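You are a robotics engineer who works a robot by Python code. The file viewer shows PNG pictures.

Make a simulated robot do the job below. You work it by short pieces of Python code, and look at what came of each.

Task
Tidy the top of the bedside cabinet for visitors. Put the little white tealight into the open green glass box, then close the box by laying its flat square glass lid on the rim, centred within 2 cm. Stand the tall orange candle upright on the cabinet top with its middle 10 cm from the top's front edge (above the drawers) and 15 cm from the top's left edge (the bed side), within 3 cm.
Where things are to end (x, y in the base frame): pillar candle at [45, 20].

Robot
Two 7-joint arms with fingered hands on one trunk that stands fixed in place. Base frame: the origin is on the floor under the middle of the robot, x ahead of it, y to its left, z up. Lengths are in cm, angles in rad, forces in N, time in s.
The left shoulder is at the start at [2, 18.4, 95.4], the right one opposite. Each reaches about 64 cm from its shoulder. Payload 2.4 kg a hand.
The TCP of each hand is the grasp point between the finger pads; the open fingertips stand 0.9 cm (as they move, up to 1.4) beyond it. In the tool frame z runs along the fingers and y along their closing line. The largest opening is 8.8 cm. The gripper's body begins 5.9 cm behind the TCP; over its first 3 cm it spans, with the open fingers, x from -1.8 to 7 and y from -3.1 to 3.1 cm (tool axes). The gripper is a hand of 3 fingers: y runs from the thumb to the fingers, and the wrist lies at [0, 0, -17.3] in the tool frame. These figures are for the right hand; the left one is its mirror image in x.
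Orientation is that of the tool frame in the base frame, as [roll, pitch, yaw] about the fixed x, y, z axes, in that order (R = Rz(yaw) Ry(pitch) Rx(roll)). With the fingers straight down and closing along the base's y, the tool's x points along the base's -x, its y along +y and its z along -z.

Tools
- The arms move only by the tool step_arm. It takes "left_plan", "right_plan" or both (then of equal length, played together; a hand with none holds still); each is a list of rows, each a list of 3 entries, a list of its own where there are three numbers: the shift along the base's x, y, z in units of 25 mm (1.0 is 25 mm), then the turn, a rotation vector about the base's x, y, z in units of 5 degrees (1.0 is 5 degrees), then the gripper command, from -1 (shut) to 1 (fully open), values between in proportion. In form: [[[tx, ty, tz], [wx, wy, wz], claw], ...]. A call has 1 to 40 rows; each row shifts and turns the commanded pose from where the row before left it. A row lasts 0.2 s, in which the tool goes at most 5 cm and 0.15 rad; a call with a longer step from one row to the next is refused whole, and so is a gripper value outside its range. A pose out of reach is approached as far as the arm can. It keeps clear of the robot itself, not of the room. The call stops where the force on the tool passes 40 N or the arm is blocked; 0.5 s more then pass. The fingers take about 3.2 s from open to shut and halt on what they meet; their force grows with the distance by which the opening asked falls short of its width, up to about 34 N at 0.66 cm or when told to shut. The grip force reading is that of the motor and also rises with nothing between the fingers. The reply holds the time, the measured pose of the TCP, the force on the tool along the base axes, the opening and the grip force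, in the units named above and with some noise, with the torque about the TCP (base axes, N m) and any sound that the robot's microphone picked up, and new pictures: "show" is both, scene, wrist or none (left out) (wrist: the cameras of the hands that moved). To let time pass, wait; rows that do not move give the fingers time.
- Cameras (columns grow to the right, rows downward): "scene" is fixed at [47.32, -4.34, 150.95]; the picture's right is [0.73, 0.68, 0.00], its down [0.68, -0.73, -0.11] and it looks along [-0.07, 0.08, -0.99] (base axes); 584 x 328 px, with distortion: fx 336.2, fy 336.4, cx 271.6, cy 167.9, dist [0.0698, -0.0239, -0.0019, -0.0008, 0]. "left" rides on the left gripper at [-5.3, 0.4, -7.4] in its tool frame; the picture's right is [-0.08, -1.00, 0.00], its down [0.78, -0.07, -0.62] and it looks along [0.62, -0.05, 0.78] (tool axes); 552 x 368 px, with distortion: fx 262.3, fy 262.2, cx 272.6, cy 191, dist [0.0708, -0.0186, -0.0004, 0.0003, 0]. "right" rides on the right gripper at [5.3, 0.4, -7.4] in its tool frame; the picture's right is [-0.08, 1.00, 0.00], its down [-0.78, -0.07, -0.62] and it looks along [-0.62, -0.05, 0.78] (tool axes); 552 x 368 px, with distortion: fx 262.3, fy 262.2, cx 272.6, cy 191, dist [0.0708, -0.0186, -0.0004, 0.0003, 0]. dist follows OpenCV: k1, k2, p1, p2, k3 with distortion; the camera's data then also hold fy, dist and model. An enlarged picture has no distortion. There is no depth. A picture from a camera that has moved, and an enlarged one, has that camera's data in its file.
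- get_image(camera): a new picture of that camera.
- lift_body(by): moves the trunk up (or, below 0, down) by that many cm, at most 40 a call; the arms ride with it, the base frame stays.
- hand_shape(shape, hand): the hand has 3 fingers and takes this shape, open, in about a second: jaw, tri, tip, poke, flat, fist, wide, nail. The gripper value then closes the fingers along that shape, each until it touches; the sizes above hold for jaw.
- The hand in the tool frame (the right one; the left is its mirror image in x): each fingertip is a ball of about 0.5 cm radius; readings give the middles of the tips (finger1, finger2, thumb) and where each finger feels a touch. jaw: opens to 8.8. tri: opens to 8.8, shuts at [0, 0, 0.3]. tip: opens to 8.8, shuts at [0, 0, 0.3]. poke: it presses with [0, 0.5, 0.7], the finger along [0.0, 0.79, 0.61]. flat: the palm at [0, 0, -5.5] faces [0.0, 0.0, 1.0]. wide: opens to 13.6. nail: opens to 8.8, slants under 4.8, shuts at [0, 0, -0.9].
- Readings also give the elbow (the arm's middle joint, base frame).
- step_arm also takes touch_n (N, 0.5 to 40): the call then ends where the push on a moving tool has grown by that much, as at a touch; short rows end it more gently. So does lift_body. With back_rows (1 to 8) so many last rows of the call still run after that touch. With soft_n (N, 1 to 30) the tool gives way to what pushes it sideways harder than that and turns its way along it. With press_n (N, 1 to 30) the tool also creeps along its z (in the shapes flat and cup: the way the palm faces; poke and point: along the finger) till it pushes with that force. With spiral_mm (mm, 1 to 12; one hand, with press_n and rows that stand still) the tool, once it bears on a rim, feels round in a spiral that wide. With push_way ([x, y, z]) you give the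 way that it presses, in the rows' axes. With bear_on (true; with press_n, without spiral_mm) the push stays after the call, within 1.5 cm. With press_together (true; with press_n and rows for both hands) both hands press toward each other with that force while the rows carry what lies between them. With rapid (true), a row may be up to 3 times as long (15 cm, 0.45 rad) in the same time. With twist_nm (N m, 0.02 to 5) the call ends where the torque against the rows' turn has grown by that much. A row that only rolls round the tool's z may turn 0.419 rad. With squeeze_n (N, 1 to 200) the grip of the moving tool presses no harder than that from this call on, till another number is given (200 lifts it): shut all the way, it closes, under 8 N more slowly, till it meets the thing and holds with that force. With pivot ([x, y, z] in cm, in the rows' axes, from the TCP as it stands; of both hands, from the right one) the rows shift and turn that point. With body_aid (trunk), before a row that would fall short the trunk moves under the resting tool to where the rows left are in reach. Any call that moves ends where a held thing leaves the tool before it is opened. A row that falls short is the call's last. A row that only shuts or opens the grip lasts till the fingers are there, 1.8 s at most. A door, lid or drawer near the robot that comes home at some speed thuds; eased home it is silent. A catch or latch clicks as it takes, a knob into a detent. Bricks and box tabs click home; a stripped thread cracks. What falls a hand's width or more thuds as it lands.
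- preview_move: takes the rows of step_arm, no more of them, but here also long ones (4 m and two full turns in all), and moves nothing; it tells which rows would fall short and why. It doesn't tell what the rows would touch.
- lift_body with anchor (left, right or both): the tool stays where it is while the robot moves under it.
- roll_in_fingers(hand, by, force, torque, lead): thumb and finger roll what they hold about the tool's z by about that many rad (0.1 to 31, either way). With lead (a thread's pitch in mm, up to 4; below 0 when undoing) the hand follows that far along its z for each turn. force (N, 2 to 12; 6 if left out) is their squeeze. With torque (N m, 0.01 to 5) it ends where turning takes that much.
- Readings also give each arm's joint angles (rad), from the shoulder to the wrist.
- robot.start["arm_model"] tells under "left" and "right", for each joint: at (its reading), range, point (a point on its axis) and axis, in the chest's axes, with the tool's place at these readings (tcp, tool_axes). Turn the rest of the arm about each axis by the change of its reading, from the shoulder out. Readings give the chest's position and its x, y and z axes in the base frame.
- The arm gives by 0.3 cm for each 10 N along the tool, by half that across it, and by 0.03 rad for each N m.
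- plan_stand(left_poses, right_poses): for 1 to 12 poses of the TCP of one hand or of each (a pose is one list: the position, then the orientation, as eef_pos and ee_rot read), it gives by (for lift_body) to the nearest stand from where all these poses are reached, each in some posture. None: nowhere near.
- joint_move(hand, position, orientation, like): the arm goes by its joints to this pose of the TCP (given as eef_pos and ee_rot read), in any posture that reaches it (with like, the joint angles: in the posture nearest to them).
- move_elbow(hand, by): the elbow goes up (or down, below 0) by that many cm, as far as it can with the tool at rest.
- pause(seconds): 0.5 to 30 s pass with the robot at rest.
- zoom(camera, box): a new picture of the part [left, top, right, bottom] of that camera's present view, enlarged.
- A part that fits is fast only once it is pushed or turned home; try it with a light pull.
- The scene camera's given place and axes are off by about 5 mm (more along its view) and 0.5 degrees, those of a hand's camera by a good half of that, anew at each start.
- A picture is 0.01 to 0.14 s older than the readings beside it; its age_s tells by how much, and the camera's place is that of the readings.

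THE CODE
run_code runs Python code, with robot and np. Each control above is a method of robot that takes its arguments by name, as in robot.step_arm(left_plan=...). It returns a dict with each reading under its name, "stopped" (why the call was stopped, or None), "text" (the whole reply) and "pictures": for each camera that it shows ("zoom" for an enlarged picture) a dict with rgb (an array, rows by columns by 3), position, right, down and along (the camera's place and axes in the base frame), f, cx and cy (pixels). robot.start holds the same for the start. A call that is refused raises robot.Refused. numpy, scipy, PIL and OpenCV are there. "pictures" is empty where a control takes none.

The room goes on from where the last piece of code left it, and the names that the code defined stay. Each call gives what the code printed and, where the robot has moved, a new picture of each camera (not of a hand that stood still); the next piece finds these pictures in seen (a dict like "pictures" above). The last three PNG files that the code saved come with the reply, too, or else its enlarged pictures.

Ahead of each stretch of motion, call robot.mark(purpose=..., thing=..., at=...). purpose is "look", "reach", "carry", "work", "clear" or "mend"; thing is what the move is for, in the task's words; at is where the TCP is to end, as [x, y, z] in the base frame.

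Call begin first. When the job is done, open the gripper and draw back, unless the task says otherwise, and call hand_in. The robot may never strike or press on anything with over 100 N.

Request:
begin()

```text
The code runs in /workdir/runs/start0.
clock: 0.0
left_eef_pos: [31.35, 15.08, 71.22]
left_ee_rot: [3.142, 0.0, -3.141]
left_wrist_force: [-0.3, -0.4, -0.4]
left_torque: [-0.02, 0.0, 0.0]
left_width: 8.79
left_finger_force: 0.0
left_shape: jaw
left_fingertips: [[-0.77, 4.93, 0.22], [0.85, 4.98, 0.32], [-0.09, -4.98, 0.26]]
left_joint angles: [2.271, -0.154, 0.026, 1.948, 0.25, -0.325, 1.468]
left_elbow: [21.91, 14.71, 108.57]
right_eef_pos: [31.44, -8.95, 79.84]
right_ee_rot: [3.141, -0.001, -3.141]
right_wrist_force: [0.3, -0.2, -0.5]
right_torque: [0.01, 0.0, -0.01]
right_width: 8.82
right_finger_force: 0.0
right_shape: jaw
right_fingertips: [[0.87, 4.9, 0.38], [-0.74, 4.89, 0.37], [-0.05, -4.99, 0.32]]
right_joint angles: [2.461, 0.07, 0.464, 1.911, -0.539, -0.698, -0.808]
right_elbow: [18.83, -18.78, 112.56]
trunk travel left (down, up): [-16.8, 66.2]
chest position: [0.09, -0.03, 95.38]
chest axes: [[1.0, 0.0, -0.0003], [0.0, 1.0, 0.0], [0.0003, 0.0, 1.0]]
at 0 s; pictures: scene, right, left
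```

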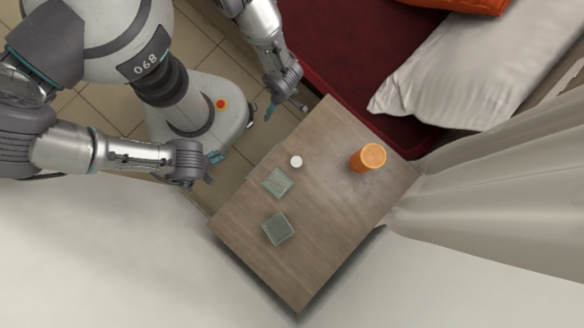

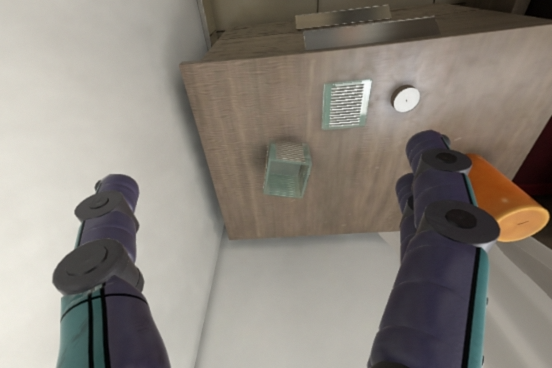

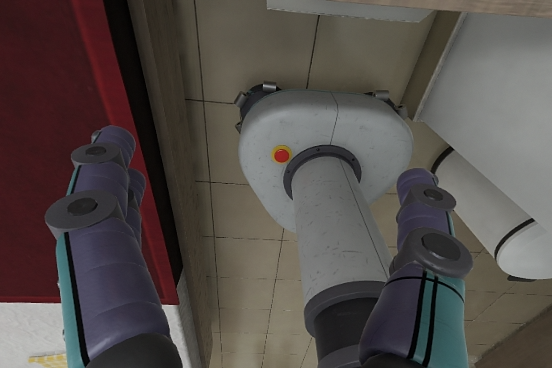

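```python
import numpy as np, cv2
from PIL import Image
print(robot.start.keys())
for k,v in robot.start['pictures'].items():
    print(k,{a:(b if a!='rgb' else b.shape) for a,b in v.items()})
print(robot.start['arm_model'])
z1=robot.zoom(camera='scene',box=[195,85,435,325])
z2=robot.zoom(camera='scene',box=[245,145,335,255])
z3=robot.zoom(camera='right',box=[250,60,440,210])
for i,z in enumerate([z1,z2,z3]):
    p=z['pictures']['zoom']; print({a:(b if a!='rgb' else b.shape) for a,b in p.items()})
    Image.fromarray(p['rgb']).save(f'z{i}.png')
```

```text
dict_keys(['stopped', 'text', 'clock', 'left_eef_pos', 'left_ee_rot', 'left_wrist_force', 'left_torque', 'left_width', 'left_finger_force', 'left_shape', 'left_fingertips', 'left_joint angles', 'left_elbow', 'right_eef_pos', 'right_ee_rot', 'right_wrist_force', 'right_torque', 'right_width', 'right_finger_force', 'right_shape', 'right_fingertips', 'right_joint angles', 'right_elbow', 'trunk travel left (down, up)', 'chest position', 'chest axes', 'pictures', 'arm_model'])
scene {'position': array([ 47.32,  -4.34, 150.95]), 'right': array([0.733 , 0.6802, 0.    ]), 'down': array([ 0.6764, -0.7289, -0.1054]), 'along': array([-0.0717,  0.0772, -0.9944]), 'f': 336.2, 'cx': 271.6, 'cy': 167.9, 'fy': 336.4, 'dist': array([ 0.0698, -0.0239, -0.0019, -0.0008,  0.    ]), 'model': 'radial', 'age_s': 0.093, 'rgb': (328, 584, 3)}
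right {'position': array([25.96, -8.44, 87.07]), 'right': array([8.470e-02, 9.964e-01, 8.000e-04]), 'down': array([ 0.7813, -0.0669,  0.6206]), 'along': array([ 0.6184, -0.052 , -0.7842]), 'f': 262.3, 'cx': 272.6, 'cy': 191.0, 'fy': 262.2, 'dist': array([ 0.0708, -0.0186, -0.0004,  0.0003,  0.    ]), 'model': 'radial', 'age_s': 0.029, 'rgb': (368, 552, 3)}
left {'position': array([36.44, 15.53, 78.54]), 'right': array([ 0.0842, -0.9964,  0.0013]), 'down': array([-0.7811, -0.0651,  0.6209]), 'along': array([-0.6186, -0.0534, -0.7839]), 'f': 262.3, 'cx': 272.6, 'cy': 191.0, 'fy': 262.2, 'dist': array([ 0.0708, -0.0186, -0.0004,  0.0003,  0.    ]), 'model': 'radial', 'age_s': 0.025, 'rgb': (368, 552, 3)}
{'left': {'at': [2.27015, -0.15307, 0.02566, 1.94796, 0.24906, -0.32428, 1.46817], 'range': [[-1.15192, 2.96706], [-0.40143, 2.56563], [-2.56563, 2.56563], [0.03491, 2.51327], [-2.86234, 2.86234], [-2.00713, 2.00713], [-3.00197, 3.00197]], 'point': [[1.97, 12.32, 0.02], [1.97, 18.43, 0.02], [7.4, 17.34, 4.59], [21.74, 14.72, 13.23], [26.44, 14.55, 7.35], [31.2, 15.04, -6.88], [31.21, 15.04, -12.38]], 'axis': [[0.0, -1.0, 0.0], [-0.6439, 0.0, 0.7651], [-0.7562, 0.1525, -0.6363], [0.1332, 0.988, 0.0785], [-0.3172, -0.0326, 0.9478], [0.1024, -0.9947, 0.0001], [-0.0003, 0.0, 1.0]], 'slides': [False, False, False, False, False, False, False], 'tcp': [31.21, 15.04, -24.19], 'tool_axes': [[-1.0, 0.0001, -0.0003], [0.0001, 1.0, 0.0], [0.0003, 0.0, -1.0]]}, 'right': {'at': [2.46161, 0.06981, 0.46391, 1.91148, -0.53931, -0.69761, -0.80791], 'range': [[-1.15192, 2.96706], [-0.40143, 2.56563], [-2.56563, 2.56563], [0.03491, 2.51327], [-2.86234, 2.86234], [-2.00713, 2.00713], [-3.00197, 3.00197]], 'point': [[1.97, -12.32, 0.02], [1.97, -18.43, 0.02], [6.47, -18.93, 5.59], [18.85, -18.93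, 17.17], [24.3, -15.58, 13.21], [31.28, -8.91, 1.7], [31.28, -8.91, -3.8]], 'axis': [[0.0, -1.0, 0.0], [0.7778, 0.0, -0.6285], [0.627, -0.0698, 0.7759], [-0.3088, 0.8921, 0.3298], [0.4646, 0.4441, -0.7661], [0.6912, -0.7227, 0.0004], [0.0006, 0.0001, -1.0]], 'slides': [False, False, False, False, False, False, False], 'tcp': [31.29, -8.91, -15.61], 'tool_axes': [[-1.0, -0.0002, -0.0006], [-0.0002, 1.0, 0.0001], [0.0006, 0.0001, -1.0]]}}
{'position': array([ 47.32,  -4.34, 150.95]), 'right': array([0.733 , 0.6802, 0.    ]), 'down': array([ 0.6764, -0.7289, -0.1054]), 'along': array([-0.0717,  0.0772, -0.9944]), 'f': 463.3, 'cx': 233.4, 'cy': 113.3, 'age_s': 0.093, 'rgb': (327, 584, 3)}
{'position': array([ 47.32,  -4.34, 150.95]), 'right': array([0.733 , 0.6802, 0.    ]), 'down': array([ 0.6764, -0.7289, -0.1054]), 'along': array([-0.0717,  0.0772, -0.9944]), 'f': 1004.3, 'cx': 237.1, 'cy': 68.2, 'age_s': 0.093, 'rgb': (327, 584, 3)}
{'position': array([25.96, -8.44, 87.07]), 'right': array([8.470e-02, 9.964e-01, 8.000e-04]), 'down': array([ 0.7813, -0.0669,  0.6206]), 'along': array([ 0.6184, -0.052 , -0.7842]), 'f': 660.4, 'cx': 98.8, 'cy': 324.4, 'age_s': 0.029, 'rgb': (372, 552, 3)}
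at 0 s; pictures: z0.png, z1.png, z2.png
```

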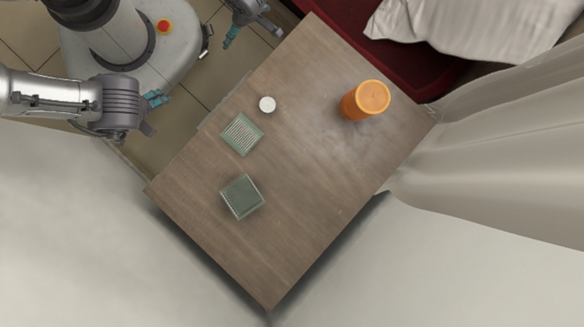

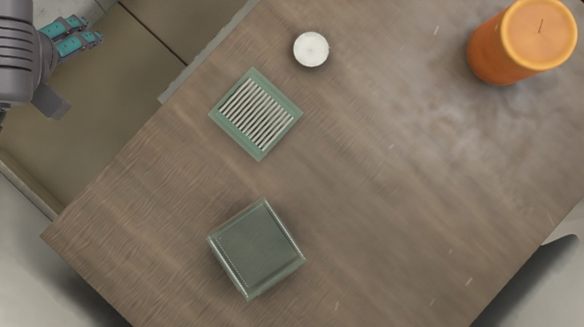

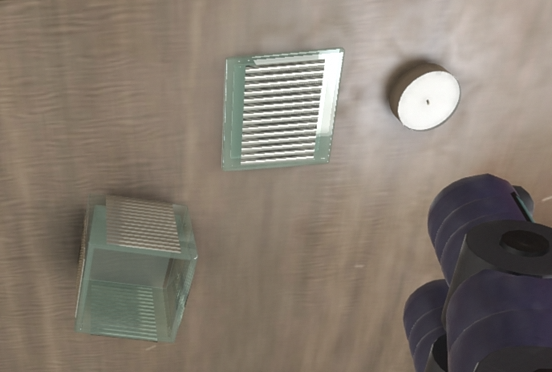

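```python
def zm(cam,box,name=None,scale=2):
    p=robot.zoom(camera=cam,box=box)['pictures']['zoom']
    if name:
        im=Image.fromarray(p['rgb']); im=im.resize((im.width*scale,im.height*scale),Image.BICUBIC); im.save(name)
    return p
def ray(p,u,v):
    f=p['f']; fy=p.get('fy',f)
    if 'dist' in p:
        K=np.array([[f,0,p['cx']],[0,fy,p['cy']],[0,0,1.]])
        x,y=cv2.undistortPoints(np.array([[[u,v]]],float),K,np.array(p['dist'],float))[0,0]
    else:
        x=(u-p['cx'])/f; y=(v-p['cy'])/fy
    d=np.array(p['right'])*x+np.array(p['down'])*y+np.array(p['along'])
    return np.array(p['position'],float),d/np.linalg.norm(d)
def onz(p,u,v,z):
    o,d=ray(p,u,v); return o+d*(z-o[2])/d[2]
def tri(*obs):
    A=np.zeros((3,3));b=np.zeros(3);rs=[]
    for p,u,v in obs:
        o,d=ray(p,u,v);M=np.eye(3)-np.outer(d,d);A+=M;b+=M@o;rs.append((o,M))
    X=np.linalg.solve(A,b)
    return X.round(2),[round(float(np.linalg.norm(M@(X-o))),2) for o,M in rs]
def proj(p,X):
    d=np.array(X,float)-p['position']
    x=d@p['right']/(d@p['along']);y=d@p['down']/(d@p['along'])
    if 'dist' in p:
        k1,k2,p1,p2,k3=p['dist'];r2=x*x+y*y;k=1+k1*r2+k2*r2*r2
        x,y=x*k+2*p1*x*y+p2*(r2+2*x*x),y*k+p1*(r2+2*y*y)+2*p2*x*y
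    return np.array([p['cx']+p['f']*x,p['cy']+p.get('fy',p['f'])*y])
sA=zm('scene',[240,147,338,202],'a.png')
sB=zm('scene',[230,202,328,257],'b.png')
sC=zm('scene',[320,130,418,185],'c.png')
```

```text
at 0 s; pictures: a.png, b.png, c.png
```

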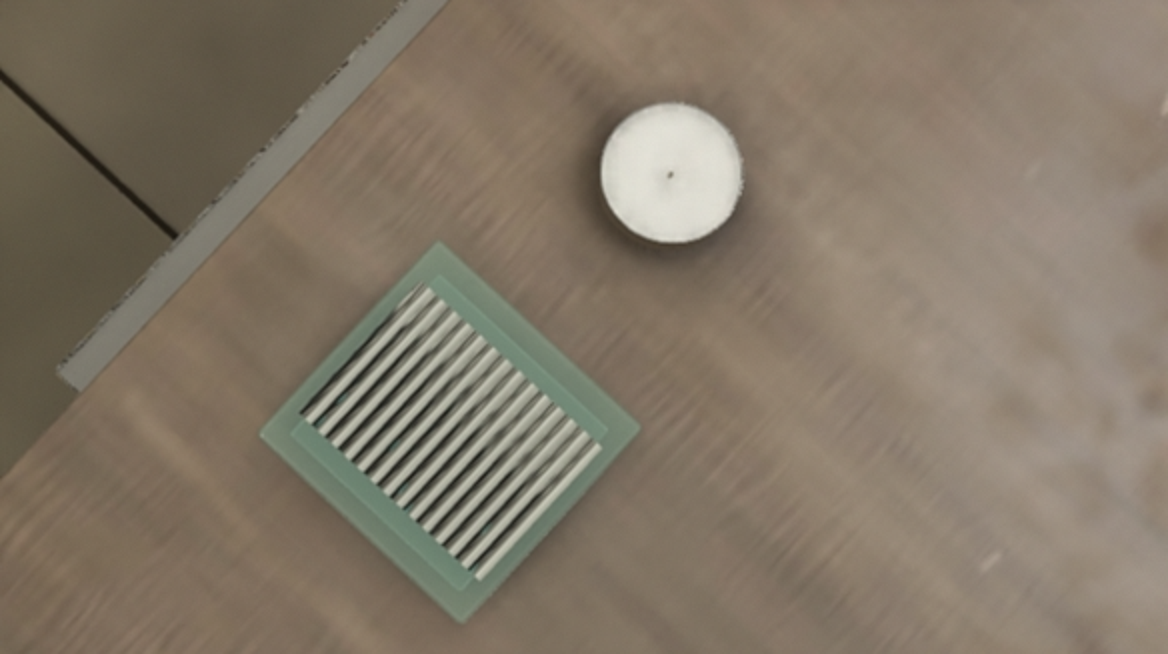

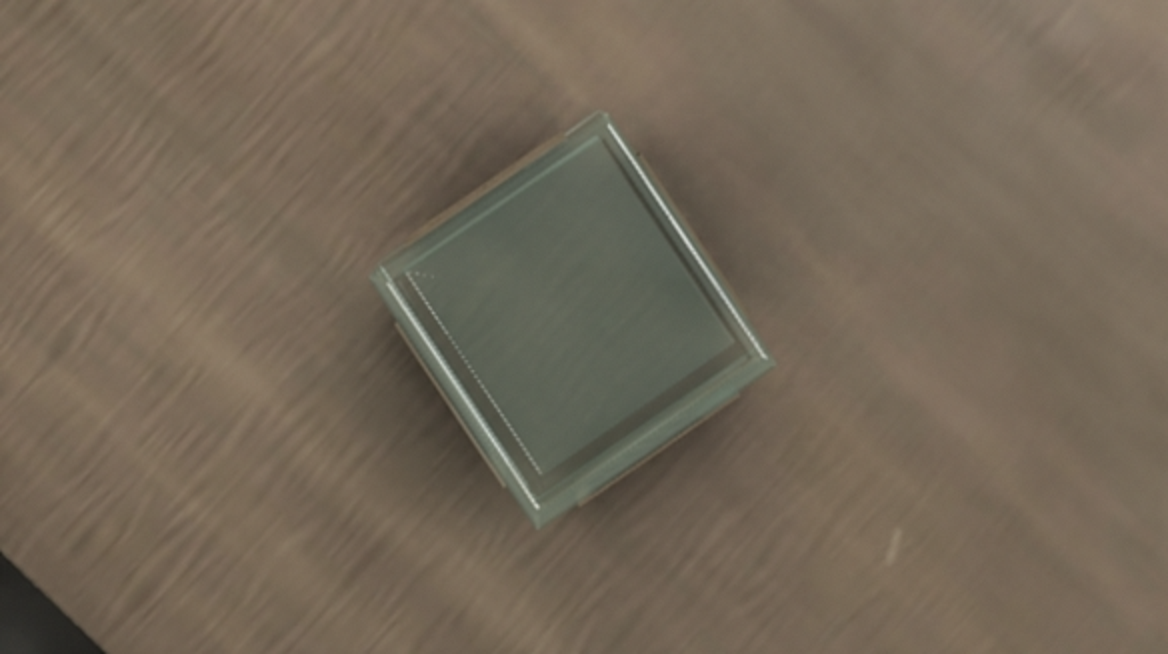

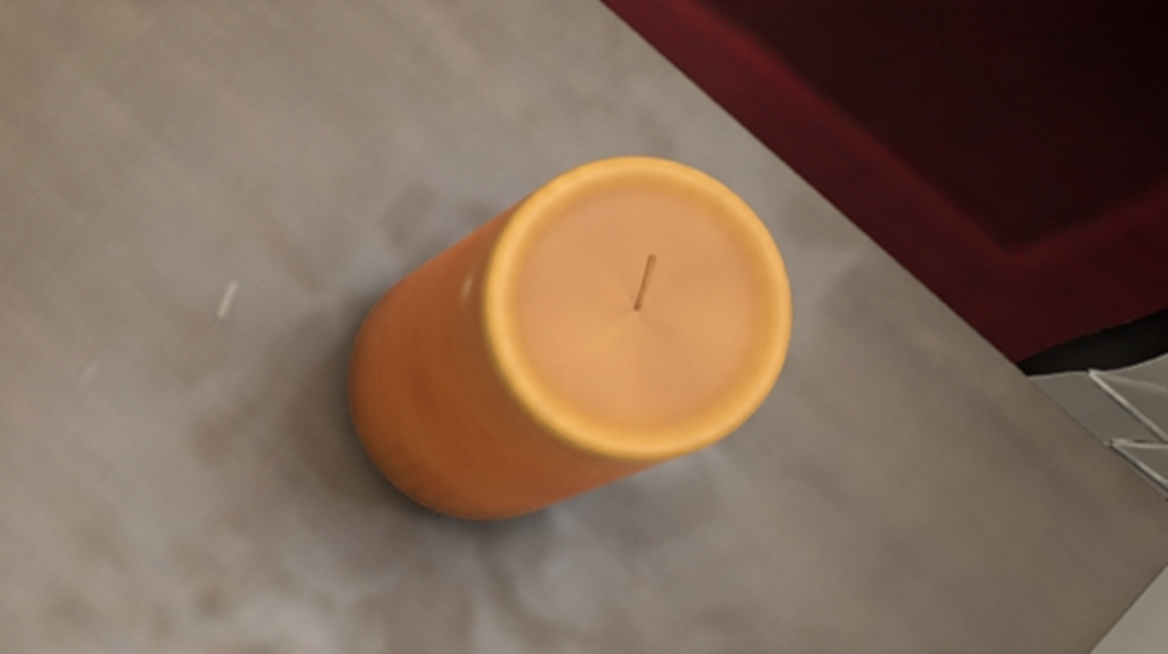

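```python
rA=zm('right',[315,68,430,140],'a.png')
rB=zm('right',[240,135,340,203],'b.png')
rC=zm('right',[420,140,552,250],'c.png')
```

```text
at 0 s; pictures: a.png, b.png, c.png
```

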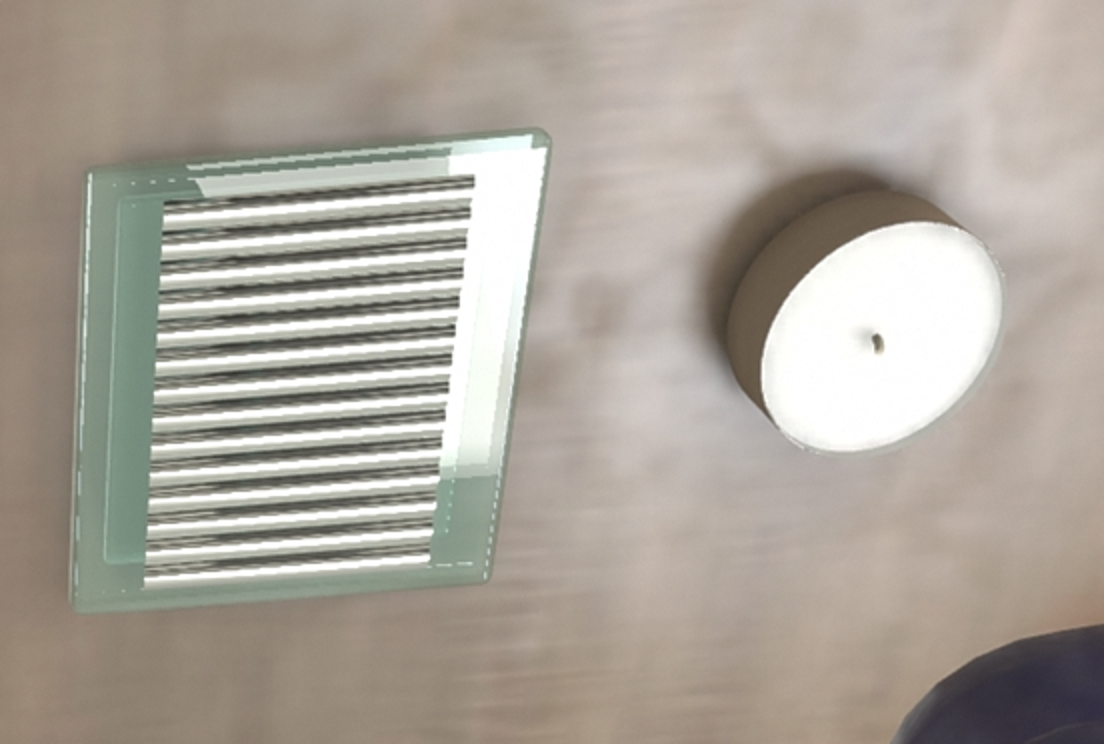

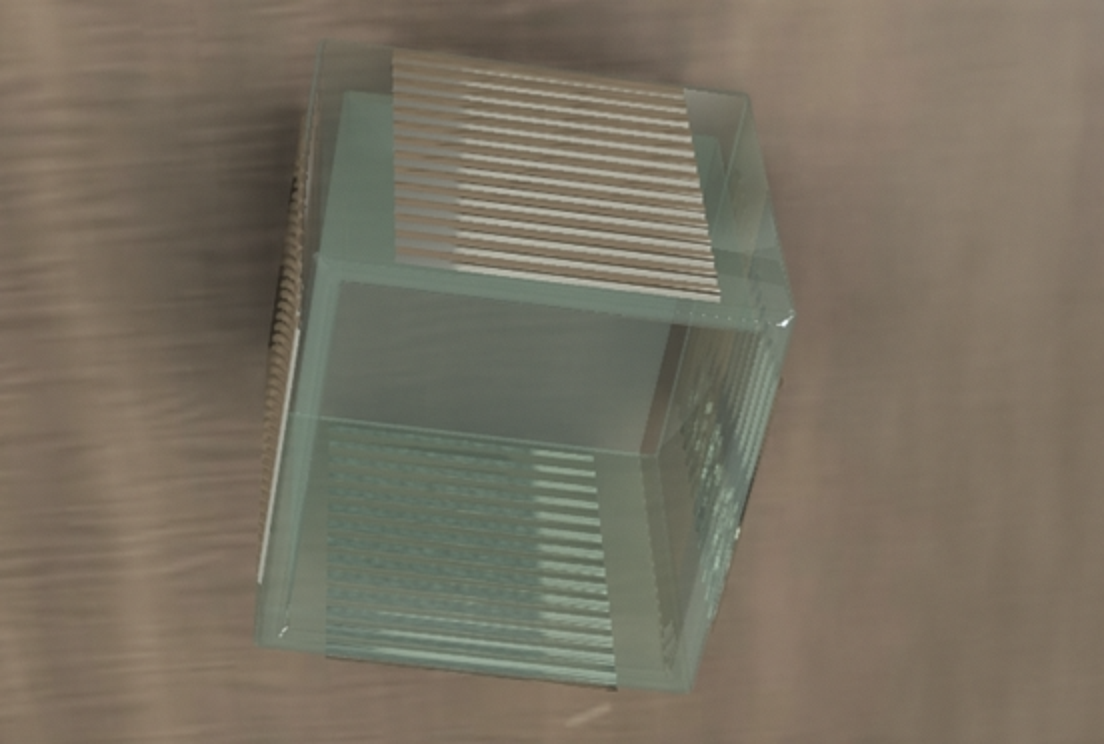

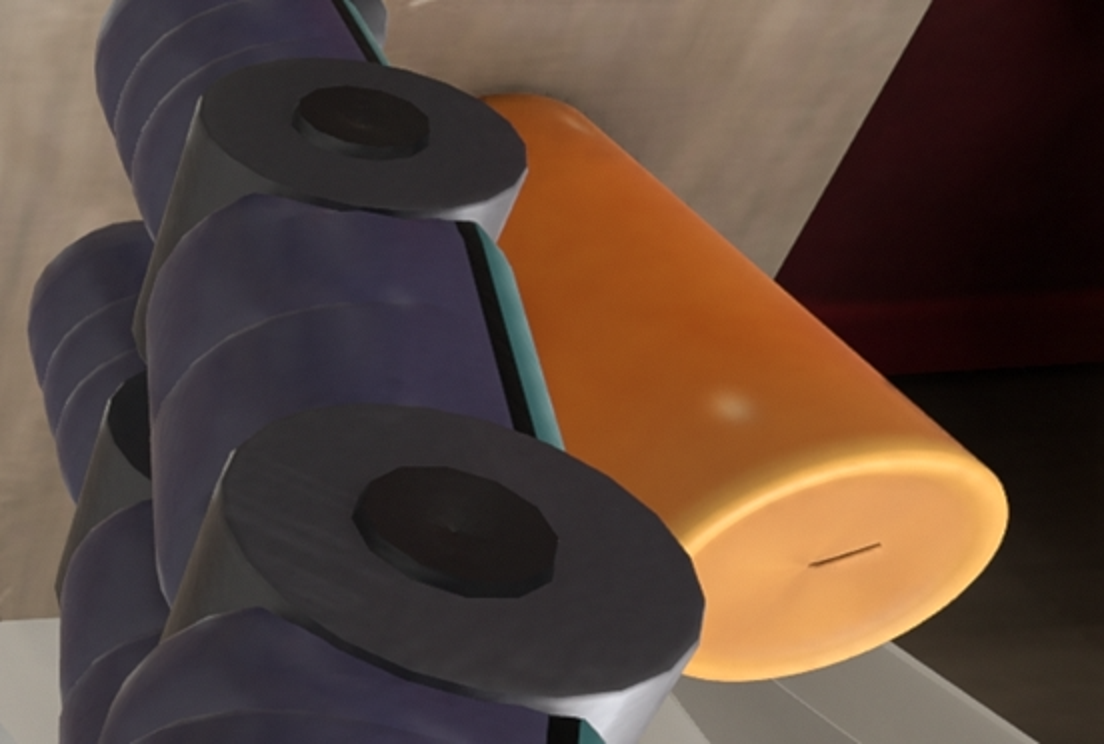

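```python
h=lambda p,u,v:(p,(u+.5)/2-.5,(v+.5)/2-.5)
print('tea',tri(h(sA,670,175),h(rA,877,343)))
for a,b in [((439,241),(549,138)),((260,434),(86,174)),((463,624),(73,612)),((640,428),(490,582))]:
    print('lid',tri(h(sA,*a),h(rA,*b)))
for a,b in [((604,113),(795,315)),((370,277),(315,257)),((539,529),(256,645)),((776,364),(692,692))]:
    print('box',tri(h(sB,*a),h(rB,*b)))
print('candle wick base',tri(h(sC,637,308),h(rC,811,565)),'tip',tri(h(sC,652,256),h(rC,880,545)))
S=robot.start['pictures']['scene'];Rr=robot.start['pictures']['right']
print('cab corner FR',tri((S,207,224),(Rr,180,63)),'BR',tri((S,298,314),(Rr,229,239)))
print('scratch',tri(h(sB,894,546),h(rB,588,715)))
s1=zm('scene',[190,205,288,260],'a.png'); r1=zm('right',[150,35,250,103],'b.png'); s2=zm('scene',[285,75,383,130],'c.png')
```

```text
tea (array([43.63, 11.33, 43.81]), [0.65, 0.65])
lid (array([40.24,  5.91, 42.21]), [0.6, 0.6])
lid (array([40.38, -1.39, 40.98]), [0.38, 0.38])
lid (array([48.03, -1.47, 41.94]), [0.33, 0.33])
lid (array([47.8 ,  5.8 , 42.79]), [0.54, 0.54])
box (array([50.85, -3.96, 48.78]), [0.24, 0.24])
box (array([ 49.36, -11.19,  48.36]), [0.05, 0.05])
box (array([ 56.7 , -12.87,  48.77]), [0.02, 0.02])
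box (array([58.25, -5.66, 48.96]), [0.2, 0.2])
candle wick base (array([58.58, 24.97, 58.03]), [0.61, 0.61]) tip (array([58.  , 26.12, 58.1 ]), [0.63, 0.63])
cab corner FR (array([ 35.95, -24.24,  38.48]), [0.62, 0.62]) BR (array([ 76.28, -23.73,  41.86]), [0.15, 0.15])
scratch (array([64.53, -7.2 , 42.04]), [0.15, 0.15])
at 0 s; pictures: a.png, b.png, c.png
```

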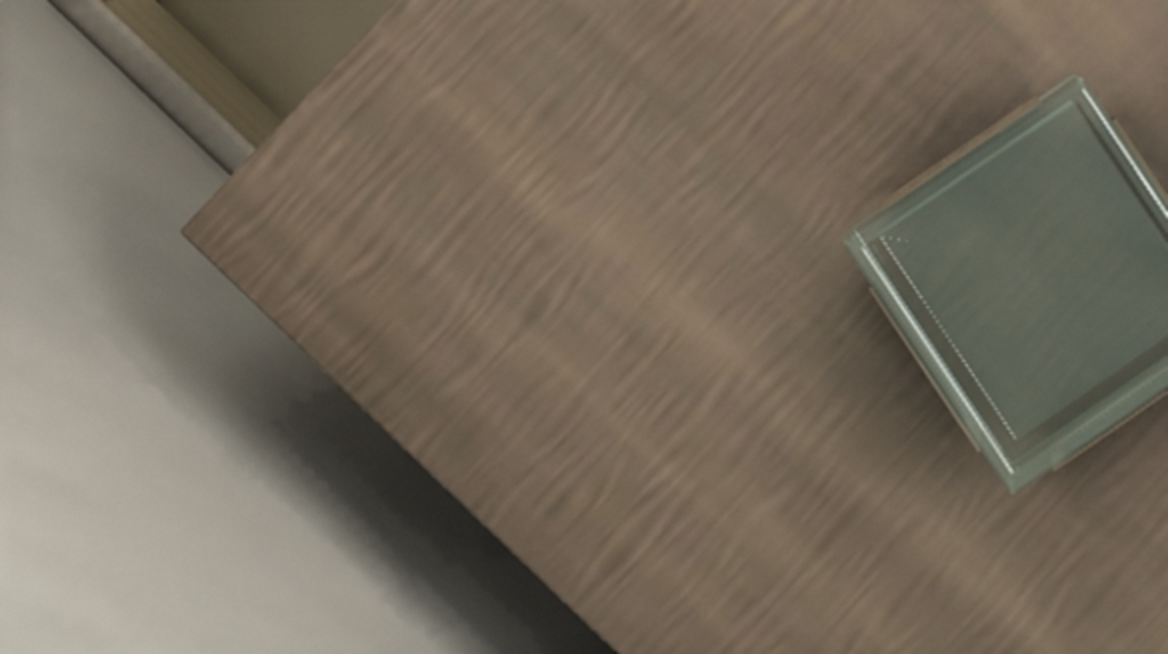

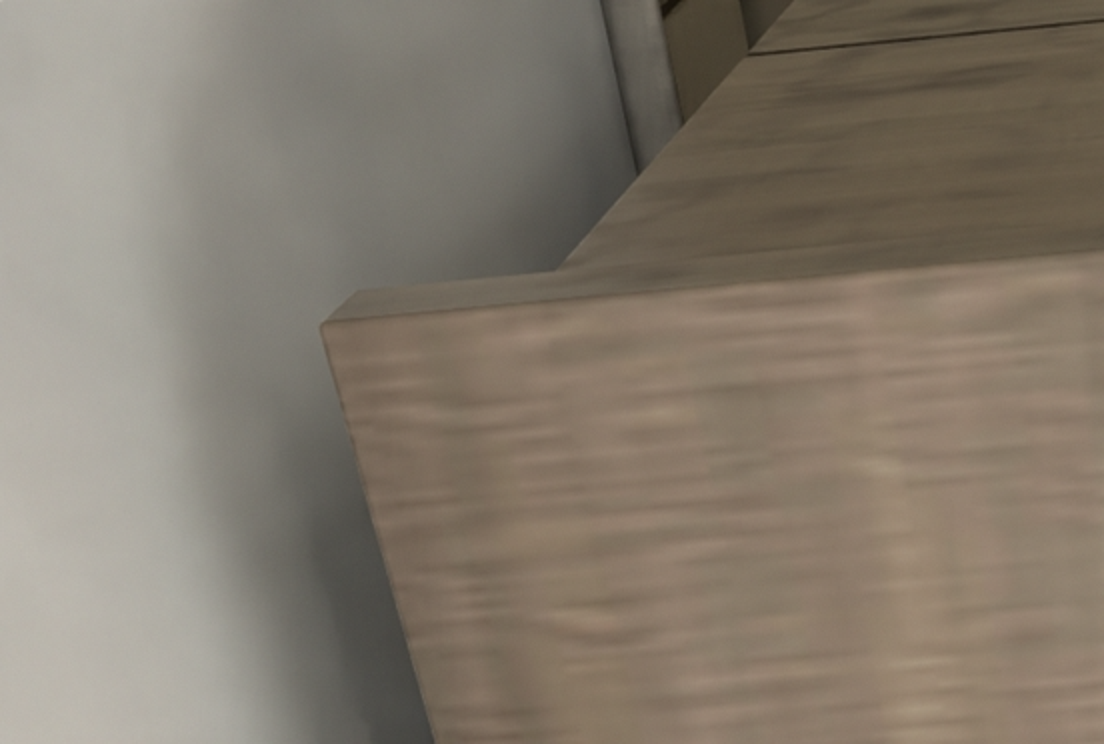

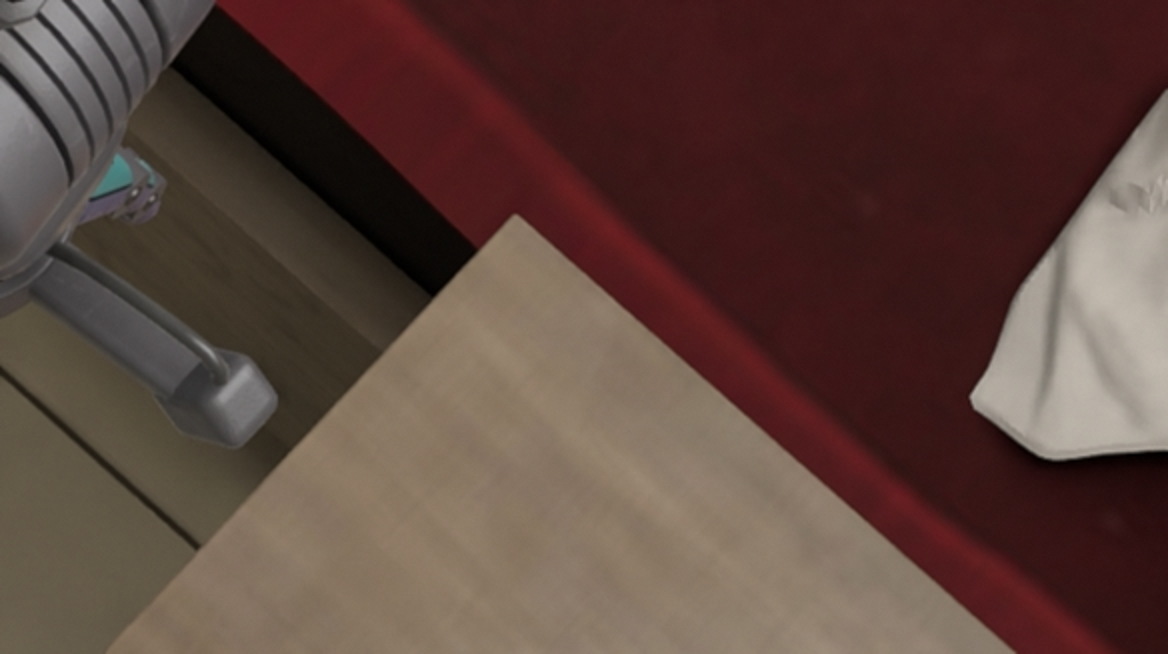

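```python
from scipy.optimize import least_squares
from scipy.spatial.transform import Rotation as Rot
def corr(p,c):
    q=dict(p);M=np.array([p['right'],p['down'],p['along']]).T
    q['position']=np.array(p['position'])+M@c[:3]
    M2=M@Rot.from_rotvec(c[3:]).as_matrix()
    q['right'],q['down'],q['along']=M2.T
    return q
OBS=[] # (cam, pic,u,v, pointfn, sigma_px)
def sq(n,i):
    sx,sy=[(-1,1),(-1,-1),(1,-1),(1,1)][i]
    def f(P):
        x,y,z,a,b,t=P[n]; c,s=np.cos(t),np.sin(t)
        return np.array([x+c*sx*a/2-s*sy*b/2,y+s*sx*a/2+c*sy*b/2,z])
    return f
pt=lambda n:(lambda P:P[n][:3])
ontab=lambda n:(lambda P:np.array([P[n][0],P[n][1],P['cab'][2]]))
P0=dict(scene=np.zeros(6),right=np.zeros(6),left=np.zeros(6),lid=np.array([44,2,42.5,7.5,7.5,0]),box=np.array([53.8,-8.4,48.7,7.5,7.5,-.2]),cab=np.array([55,5,42,40,60,0.]),tea=np.array([43.6,11.3,43.8]),wb=np.array([58.6,25,58.]),wt=np.array([58,26,58.]),scr=np.array([64.5,-7.2]))
def add(cam,o,fn,s=1.): OBS.append((cam,*o,fn,s))
add('scene',h(sA,670,175),pt('tea'));add('right',h(rA,877,343),pt('tea'),2)
for i,(a,b) in enumerate([((439,241),(549,138)),((260,434),(86,174)),((463,624),(73,612)),((640,428),(490,582))]):
    add('scene',h(sA,*a),sq('lid',i),1.5);add('right',h(rA,*b),sq('lid',i),2)
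for i,(a,b) in enumerate([((604,113),(795,315)),((370,277),(315,257)),((539,529),(256,645)),((776,364),(692,692))]):
    add('scene',h(sB,*a),sq('box',i),1.5);add('right',h(rB,*b),sq('box',i),2)
add('scene',h(sC,637,308),pt('wb'));add('right',h(rC,811,565),pt('wb'));add('scene',h(sC,652,256),pt('wt'));add('right',h(rC,880,545),pt('wt'))
add('scene',h(s1,181,232),sq('cab',1));add('right',h(r1,321,325),sq('cab',1));add('scene',h(s2,516,213),sq('cab',0))
add('scene',(S,298,314),sq('cab',2));add('right',(Rr,229,239),sq('cab',2))
add('scene',h(sB,894,546),ontab('scr'),2);add('right',h(rB,588,715),ontab('scr'),2)
EXTRA=[]
def solve():
    keys=list(P0);sz=[len(P0[k]) for k in keys];ix=np.cumsum([0]+sz)
    un=lambda x:{k:x[ix[i]:ix[i+1]] for i,k in enumerate(keys)}
    def res(x):
        P=un(x);r=[]
        for cam,p,u,v,fn,s in OBS: r+=list((proj(corr(p,P[cam]),fn(P))-[u,v])/s)
        r+=list(P['scene']/[.4,.4,.8,.006,.006,.006])
        for c in('right','left'): r+=list(P[c]/[.22,.22,.35,.004,.004,.004])
        for e in EXTRA: r+=list(e(P))
        return np.array(r)
    o=least_squares(res,np.concatenate([P0[k] for k in keys]))
    sd=un(np.sqrt(np.diag(np.linalg.pinv(o.jac.T@o.jac))));P=un(o.x)
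    for k in keys: print(k,P[k].round(3),'+-',sd[k].round(2))
    print('res',o.fun.round(1)); return P
np.set_printoptions(suppress=True,linewidth=160)
P=solve()
for i in range(4):print(sq('cab',i)(P))
Sc=corr(sC,P['scene'])
for z in (57.5,58.5):
    a=onz(*h(Sc,483,308),z);b=onz(*h(Sc,792,308),z);print('candle',(a+b)/2,np.linalg.norm(a-b))
Sa=corr(sA,P['scene']);a=onz(*h(Sa,601,172),43.6);b=onz(*h(Sa,744,172),43.6);print('tea',(a+b)/2,np.linalg.norm(a-b))
```

```text
scene [-0.33  -0.291 -0.438  0.008 -0.006  0.001] +- [0.34 0.33 0.76 0.   0.   0.  ]
right [ 0.017  0.075  0.287 -0.002 -0.002 -0.001] +- [0.21 0.22 0.32 0.   0.   0.  ]
left [-0. -0.  0. -0. -0. -0.] +- [0.22 0.22 0.35 0.   0.   0.  ]
lid [42.966  1.775 45.101  7.369  7.085 -0.   ] +- [0.36 0.29 0.69 0.11 0.1  0.01]
box [52.327 -8.369 51.028  7.358  7.092 -0.222] +- [0.41 0.26 0.6  0.1  0.1  0.01]
cab [54.543  5.791 44.245 39.1   57.874  0.001] +- [0.48 0.34 0.7  0.54 0.72 0.  ]
tea [42.655 10.69  45.962] +- [0.36 0.35 0.69]
wb [57.651 24.496 58.679] +- [0.47 0.47 0.53]
wt [57.096 25.652 58.718] +- [0.47 0.48 0.53]
scr [62.829 -7.202] +- [0.55 0.29]
res [ 0.  -0.1 -0.1  0.   0.  -0.2 -0.  -0.3 -0.6  0.2  0.6  0.7 -0.4 -0.1  0.1  0.1  0.9 -0.2 -0.8 -0.4  0.6  0.5  0.  -0.5 -0.2  0.3  0.1 -0.3 -0.3 -0.1  0.4
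  0.4 -0.2 -0.4 -0.2  0.3  0.  -0.  -0.   0.   0.  -0.1 -0.1  0.1  0.2 -0.  -0.1 -0.   0.   0.  -0.5 -0.3  0.2  0.7  0.   0.3  0.1 -0.2 -0.8 -0.7 -0.5  1.3
 -1.   0.1  0.1  0.3  0.8 -0.5 -0.4 -0.3 -0.  -0.   0.  -0.  -0.  -0. ]
[34.97196993 34.71445353 44.2454873 ]
[ 35.01324226 -23.15993239  44.2454873 ]
[ 74.11321478 -23.13204878  44.2454873 ]
[74.07194244 34.74233714 44.2454873 ]
candle [57.79569326 24.86558287 57.5       ] 7.273940822567897
candle [57.67981569 24.55411729 58.5       ] 7.196489461226676
tea [42.55554433 11.12485304 43.6       ] 3.87971586009268
at 0 s; pictures: none, as the robot has not moved
```

```python
Sx=corr(s1,P['scene'])
print('skirting',onz(*h(Sx,160,0),0),onz(*h(Sx,280,118),0))
def Rtool(yaw,tilt):
    return Rot.from_euler('z',yaw,degrees=True)*Rot.from_euler('y',-tilt,degrees=True)*Rot.from_matrix(np.diag([-1.,1,-1]))
def pose(p,yaw,tilt): return [float(v) for v in list(p)+list(Rtool(yaw,tilt).as_euler('xyz'))]
for name,p,yaws in [('tea',[42.6,10.7,45.2],[33]),('inbox',[52.5,-8.4,47],[-12.7,11,32.3]),('lid',[43,1.8,45.1],[0]),('lidon',[52.3,-8.4,51.6],[-12.7])]:
    for yaw in yaws:
        for t in (0,10,15,20,24,28,32,36,40):
            r=robot.plan_stand(right_poses=[pose(p,yaw,t)])
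            if r.get('by') is not None: print(name,yaw,t,r['text'][:150])
print(r)
f1=zm('right',[20,160,200,368],'a.png');f2=zm('right',[350,120,540,368],'b.png');f3=zm('scene',[235,60,335,130],'c.png')
```

```text
skirting [ 23.52307336 -25.29590102   0.        ] [ 29.87198447 -25.38769475   0.        ]
{'stopped': None, 'text': 'by: None', 'by': None, 'pictures': {}}
at 0 s; pictures: scene, a.png, b.png, c.png
```

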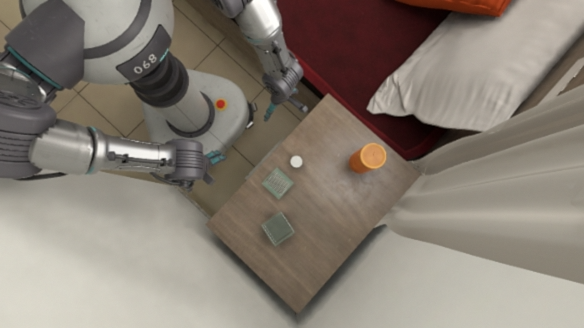

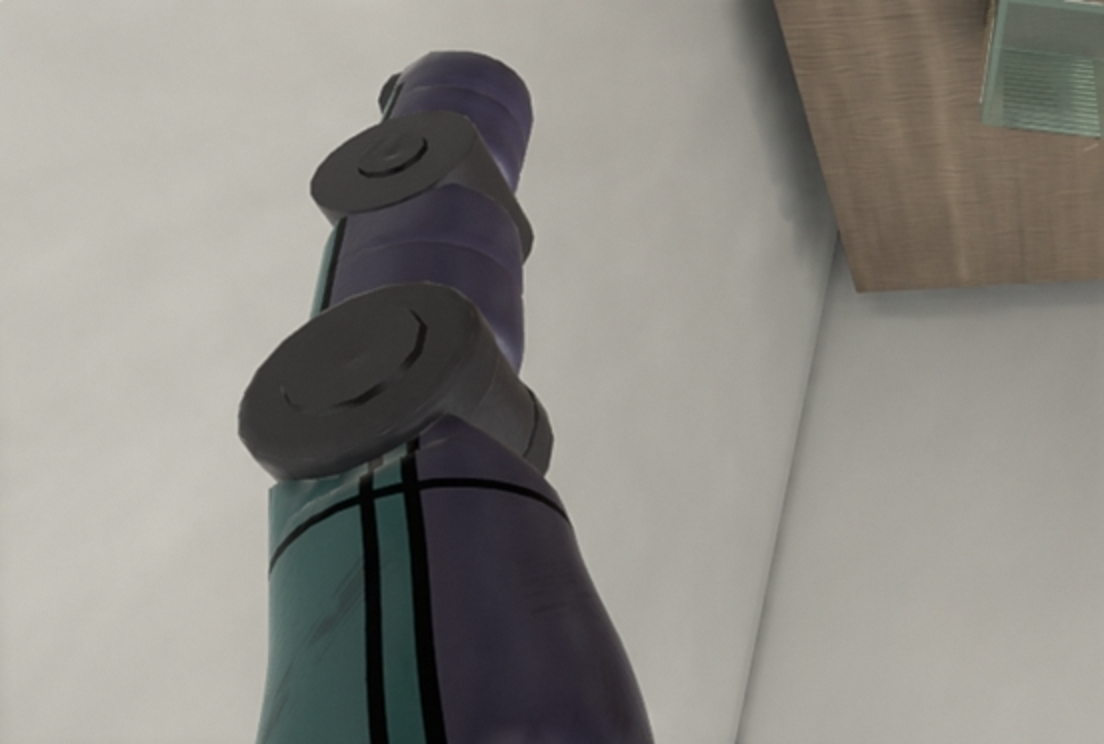

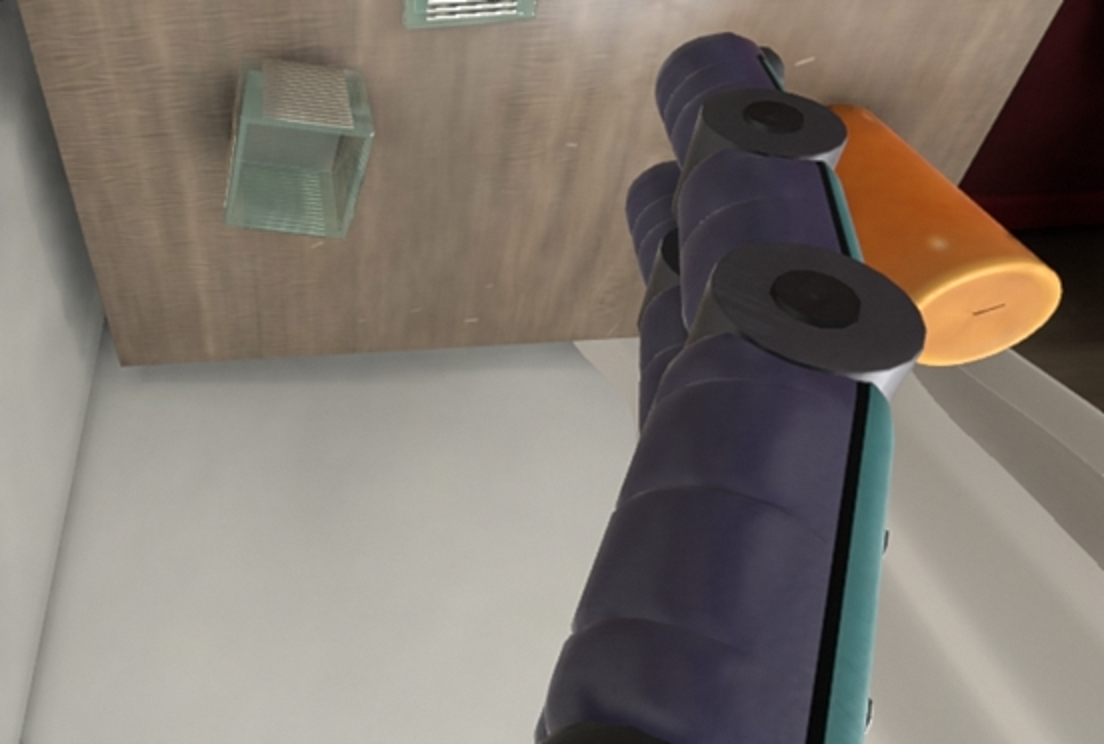

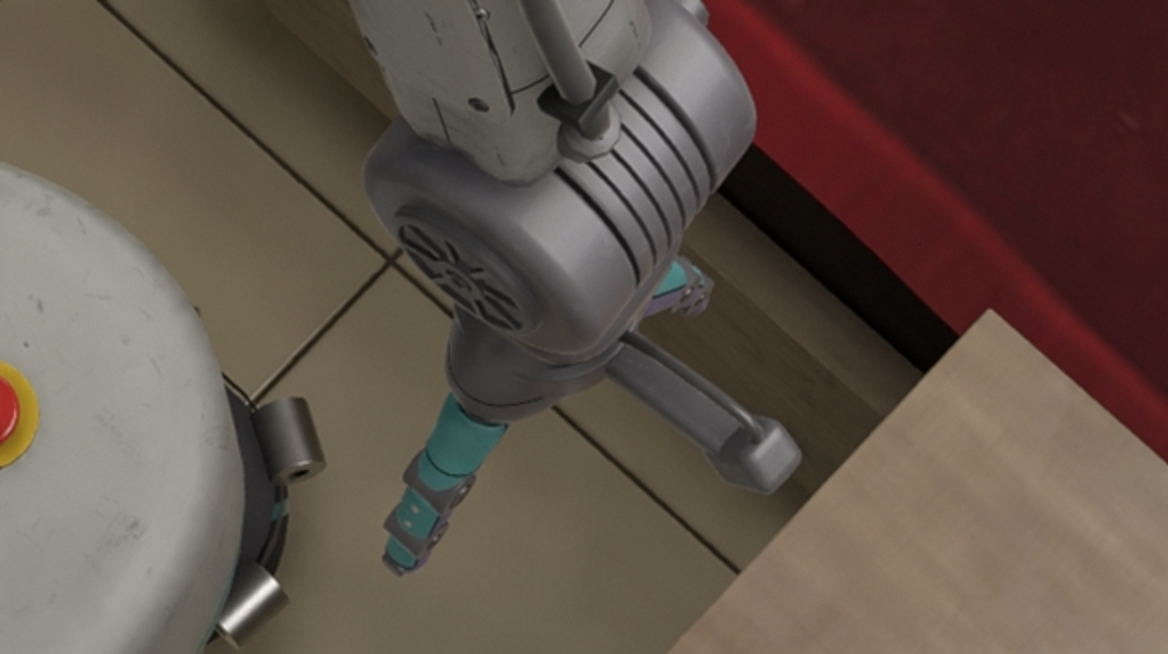

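```python
AM=robot.start['arm_model']
def fk(hand,q):
    m=AM[hand];pts=np.array(m['point']+[m['tcp']],float);ax=np.array(m['axis'],float);R=np.array(m['tool_axes'],float).T
    for i in range(7):
        Q=Rot.from_rotvec(ax[i]/np.linalg.norm(ax[i])*(q[i]-m['at'][i])).as_matrix()
        pts[i+1:]=(pts[i+1:]-pts[i])@Q.T+pts[i];ax[i+1:]=ax[i+1:]@Q.T;R=Q@R
    return pts,R
for e in (0.035,.2,.3,.4,.5,.6,.8,1.0):
    q=list(AM['right']['at']);q[3]=e;pts,_=fk('right',q);print(e,np.linalg.norm(pts[5]-pts[1]).round(2))
print(robot.plan_stand(right_poses=[pose([31.4,-9,79.8],0,0)])['text'])
for p,yaw in [([43,1.8,45.1],26),([52.3,-8.4,47],11),([52.3,-8.4,52],11),([42.6,10.7,45.2],35)]:
    print(p,[(t,robot.plan_stand(right_poses=[pose(p,yaw,t)])['by']) for t in (20,30,40,50,60)])
for p,yaw in [([43,1.8,45.1],-22),([43,1.8,45.1],0),([52.3,-8.4,47],-28),([52.3,-8.4,52],-28),([42.6,10.7,45.2],-11),([57.6,24.5,55],6)]:
    print('L',p,[(t,robot.plan_stand(left_poses=[pose(p,yaw,t)])['by']) for t in (0,10,20,30,40,50,60)])
```

```text
0.035 46.09
0.2 46.3
0.3 46.27
0.4 46.13
0.5 45.87
0.6 45.5
0.8 44.42
1.0 42.89
by: 0.0
[43, 1.8, 45.1] [(20, None), (30, None), (40, -10.0), (50, -10.0), (60, None)]
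[52.3, -8.4, 47] [(20, None), (30, None), (40, None), (50, None), (60, None)]
[52.3, -8.4, 52] [(20, None), (30, None), (40, None), (50, None), (60, -10.0)]
[42.6, 10.7, 45.2] [(20, None), (30, None), (40, None), (50, None), (60, None)]
L [43, 1.8, 45.1] [(0, None), (10, None), (20, None), (30, -10.0), (40, -10.0), (50, -10.0), (60, -10.0)]
L [43, 1.8, 45.1] [(0, None), (10, None), (20, None), (30, None), (40, -10.0), (50, -10.0), (60, None)]
L [52.3, -8.4, 47] [(0, None), (10, None), (20, None), (30, None), (40, None), (50, None), (60, None)]
L [52.3, -8.4, 52] [(0, None), (10, None), (20, None), (30, None), (40, None), (50, None), (60, None)]
L [42.6, 10.7, 45.2] [(0, None), (10, None), (20, -10.0), (30, -10.0), (40, -10.0), (50, -10.0), (60, -10.0)]
L [57.6, 24.5, 55] [(0, None), (10, None), (20, None), (30, None), (40, None), (50, None), (60, None)]
at 0 s; pictures: scene
```

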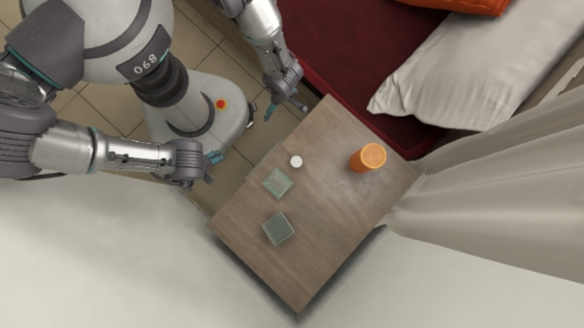

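```python
def wd(hand,p,R,zs=78.6):
    sh=np.array([2.06,18.4 if hand=='left' else -18.46,zs]);w=np.array(p)-17.3*R.as_matrix()[:,2];return round(float(np.linalg.norm(w-sh)),2)
def mint(hand,p,yaw):
    for t in range(0,70,2):
        r=robot.plan_stand(**{hand+'_poses':[pose(np.array(p)+[0,0,16.8],yaw,t)]})['by']
        if r==0: return t,wd(hand,p,Rtool(yaw,t))
for a in [('right',[43,1.8,45.1],0),('right',[41.5,1.8,45.1],0),('right',[52.3,-8.4,47],11),('right',[52.3,-8.4,47],-12.7),('right',[52.3,-8.4,47],32),('right',[52.3,-8.4,51.6],-12.7),('right',[50.8,-8.1,51.6],-12.7),('right',[42.6,10.7,45.2],33),('right',[42.6,10.7,45.2],10),('left',[43,1.8,45.1],0),('left',[57.6,24.5,55],6)]:
    print(a,mint(*a))
# finger joints in the tool frame
st=robot.start
def totool(p,pos,rot):
    R=Rot.from_euler('xyz',rot).as_matrix();q=dict(p);q['position']=R.T@(p['position']-np.array(pos))
    for k in('right','down','along'):q[k]=R.T@p[k]
    return q
def onx(p,u,v,x):
    o,d=ray(p,u,v);return (o+d*(x-o[0])/d[0]).round(2)
T1=totool(f1,st['right_eef_pos'],st['right_ee_rot']);T2=totool(f2,st['right_eef_pos'],st['right_ee_rot'])
print(T1['position'])
print('thumb',onx(*h(T1,465,108),0),onx(*h(T1,392,153),.75),onx(*h(T1,345,360),.9))
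print('f1',onx(*h(T2,713,85),.85),onx(*h(T2,773,116),1.5),onx(*h(T2,816,297),1.65))
print('tips proj',proj(T1,st['right_fingertips'][2])*2,proj(T2,st['right_fingertips'][0])*2,proj(T2,st['right_fingertips'][1])*2)
```

```text
('right', [43, 1.8, 45.1], 0) None
('right', [41.5, 1.8, 45.1], 0) None
('right', [52.3, -8.4, 47], 11) None
('right', [52.3, -8.4, 47], -12.7) None
('right', [52.3, -8.4, 47], 32) None
('right', [52.3, -8.4, 51.6], -12.7) None
('right', [50.8, -8.1, 51.6], -12.7) None
('right', [42.6, 10.7, 45.2], 33) None
('right', [42.6, 10.7, 45.2], 10) None
('left', [43, 1.8, 45.1], 0) None
('left', [57.6, 24.5, 55], 6) None
[ 5.48692404  0.5175292  -7.22421124]
thumb [ 0.   -5.51  0.4 ] [ 0.75 -5.05 -1.2 ] [ 0.9  -4.09 -3.45]
f1 [0.85 5.02 0.36] [ 1.5   4.64 -1.28] [ 1.65  3.73 -3.57]
tips proj [513.17778197 113.11866512] [700.64104363  82.80616698] [665.15417264 203.06042564]
at 0 s; pictures: scene
```

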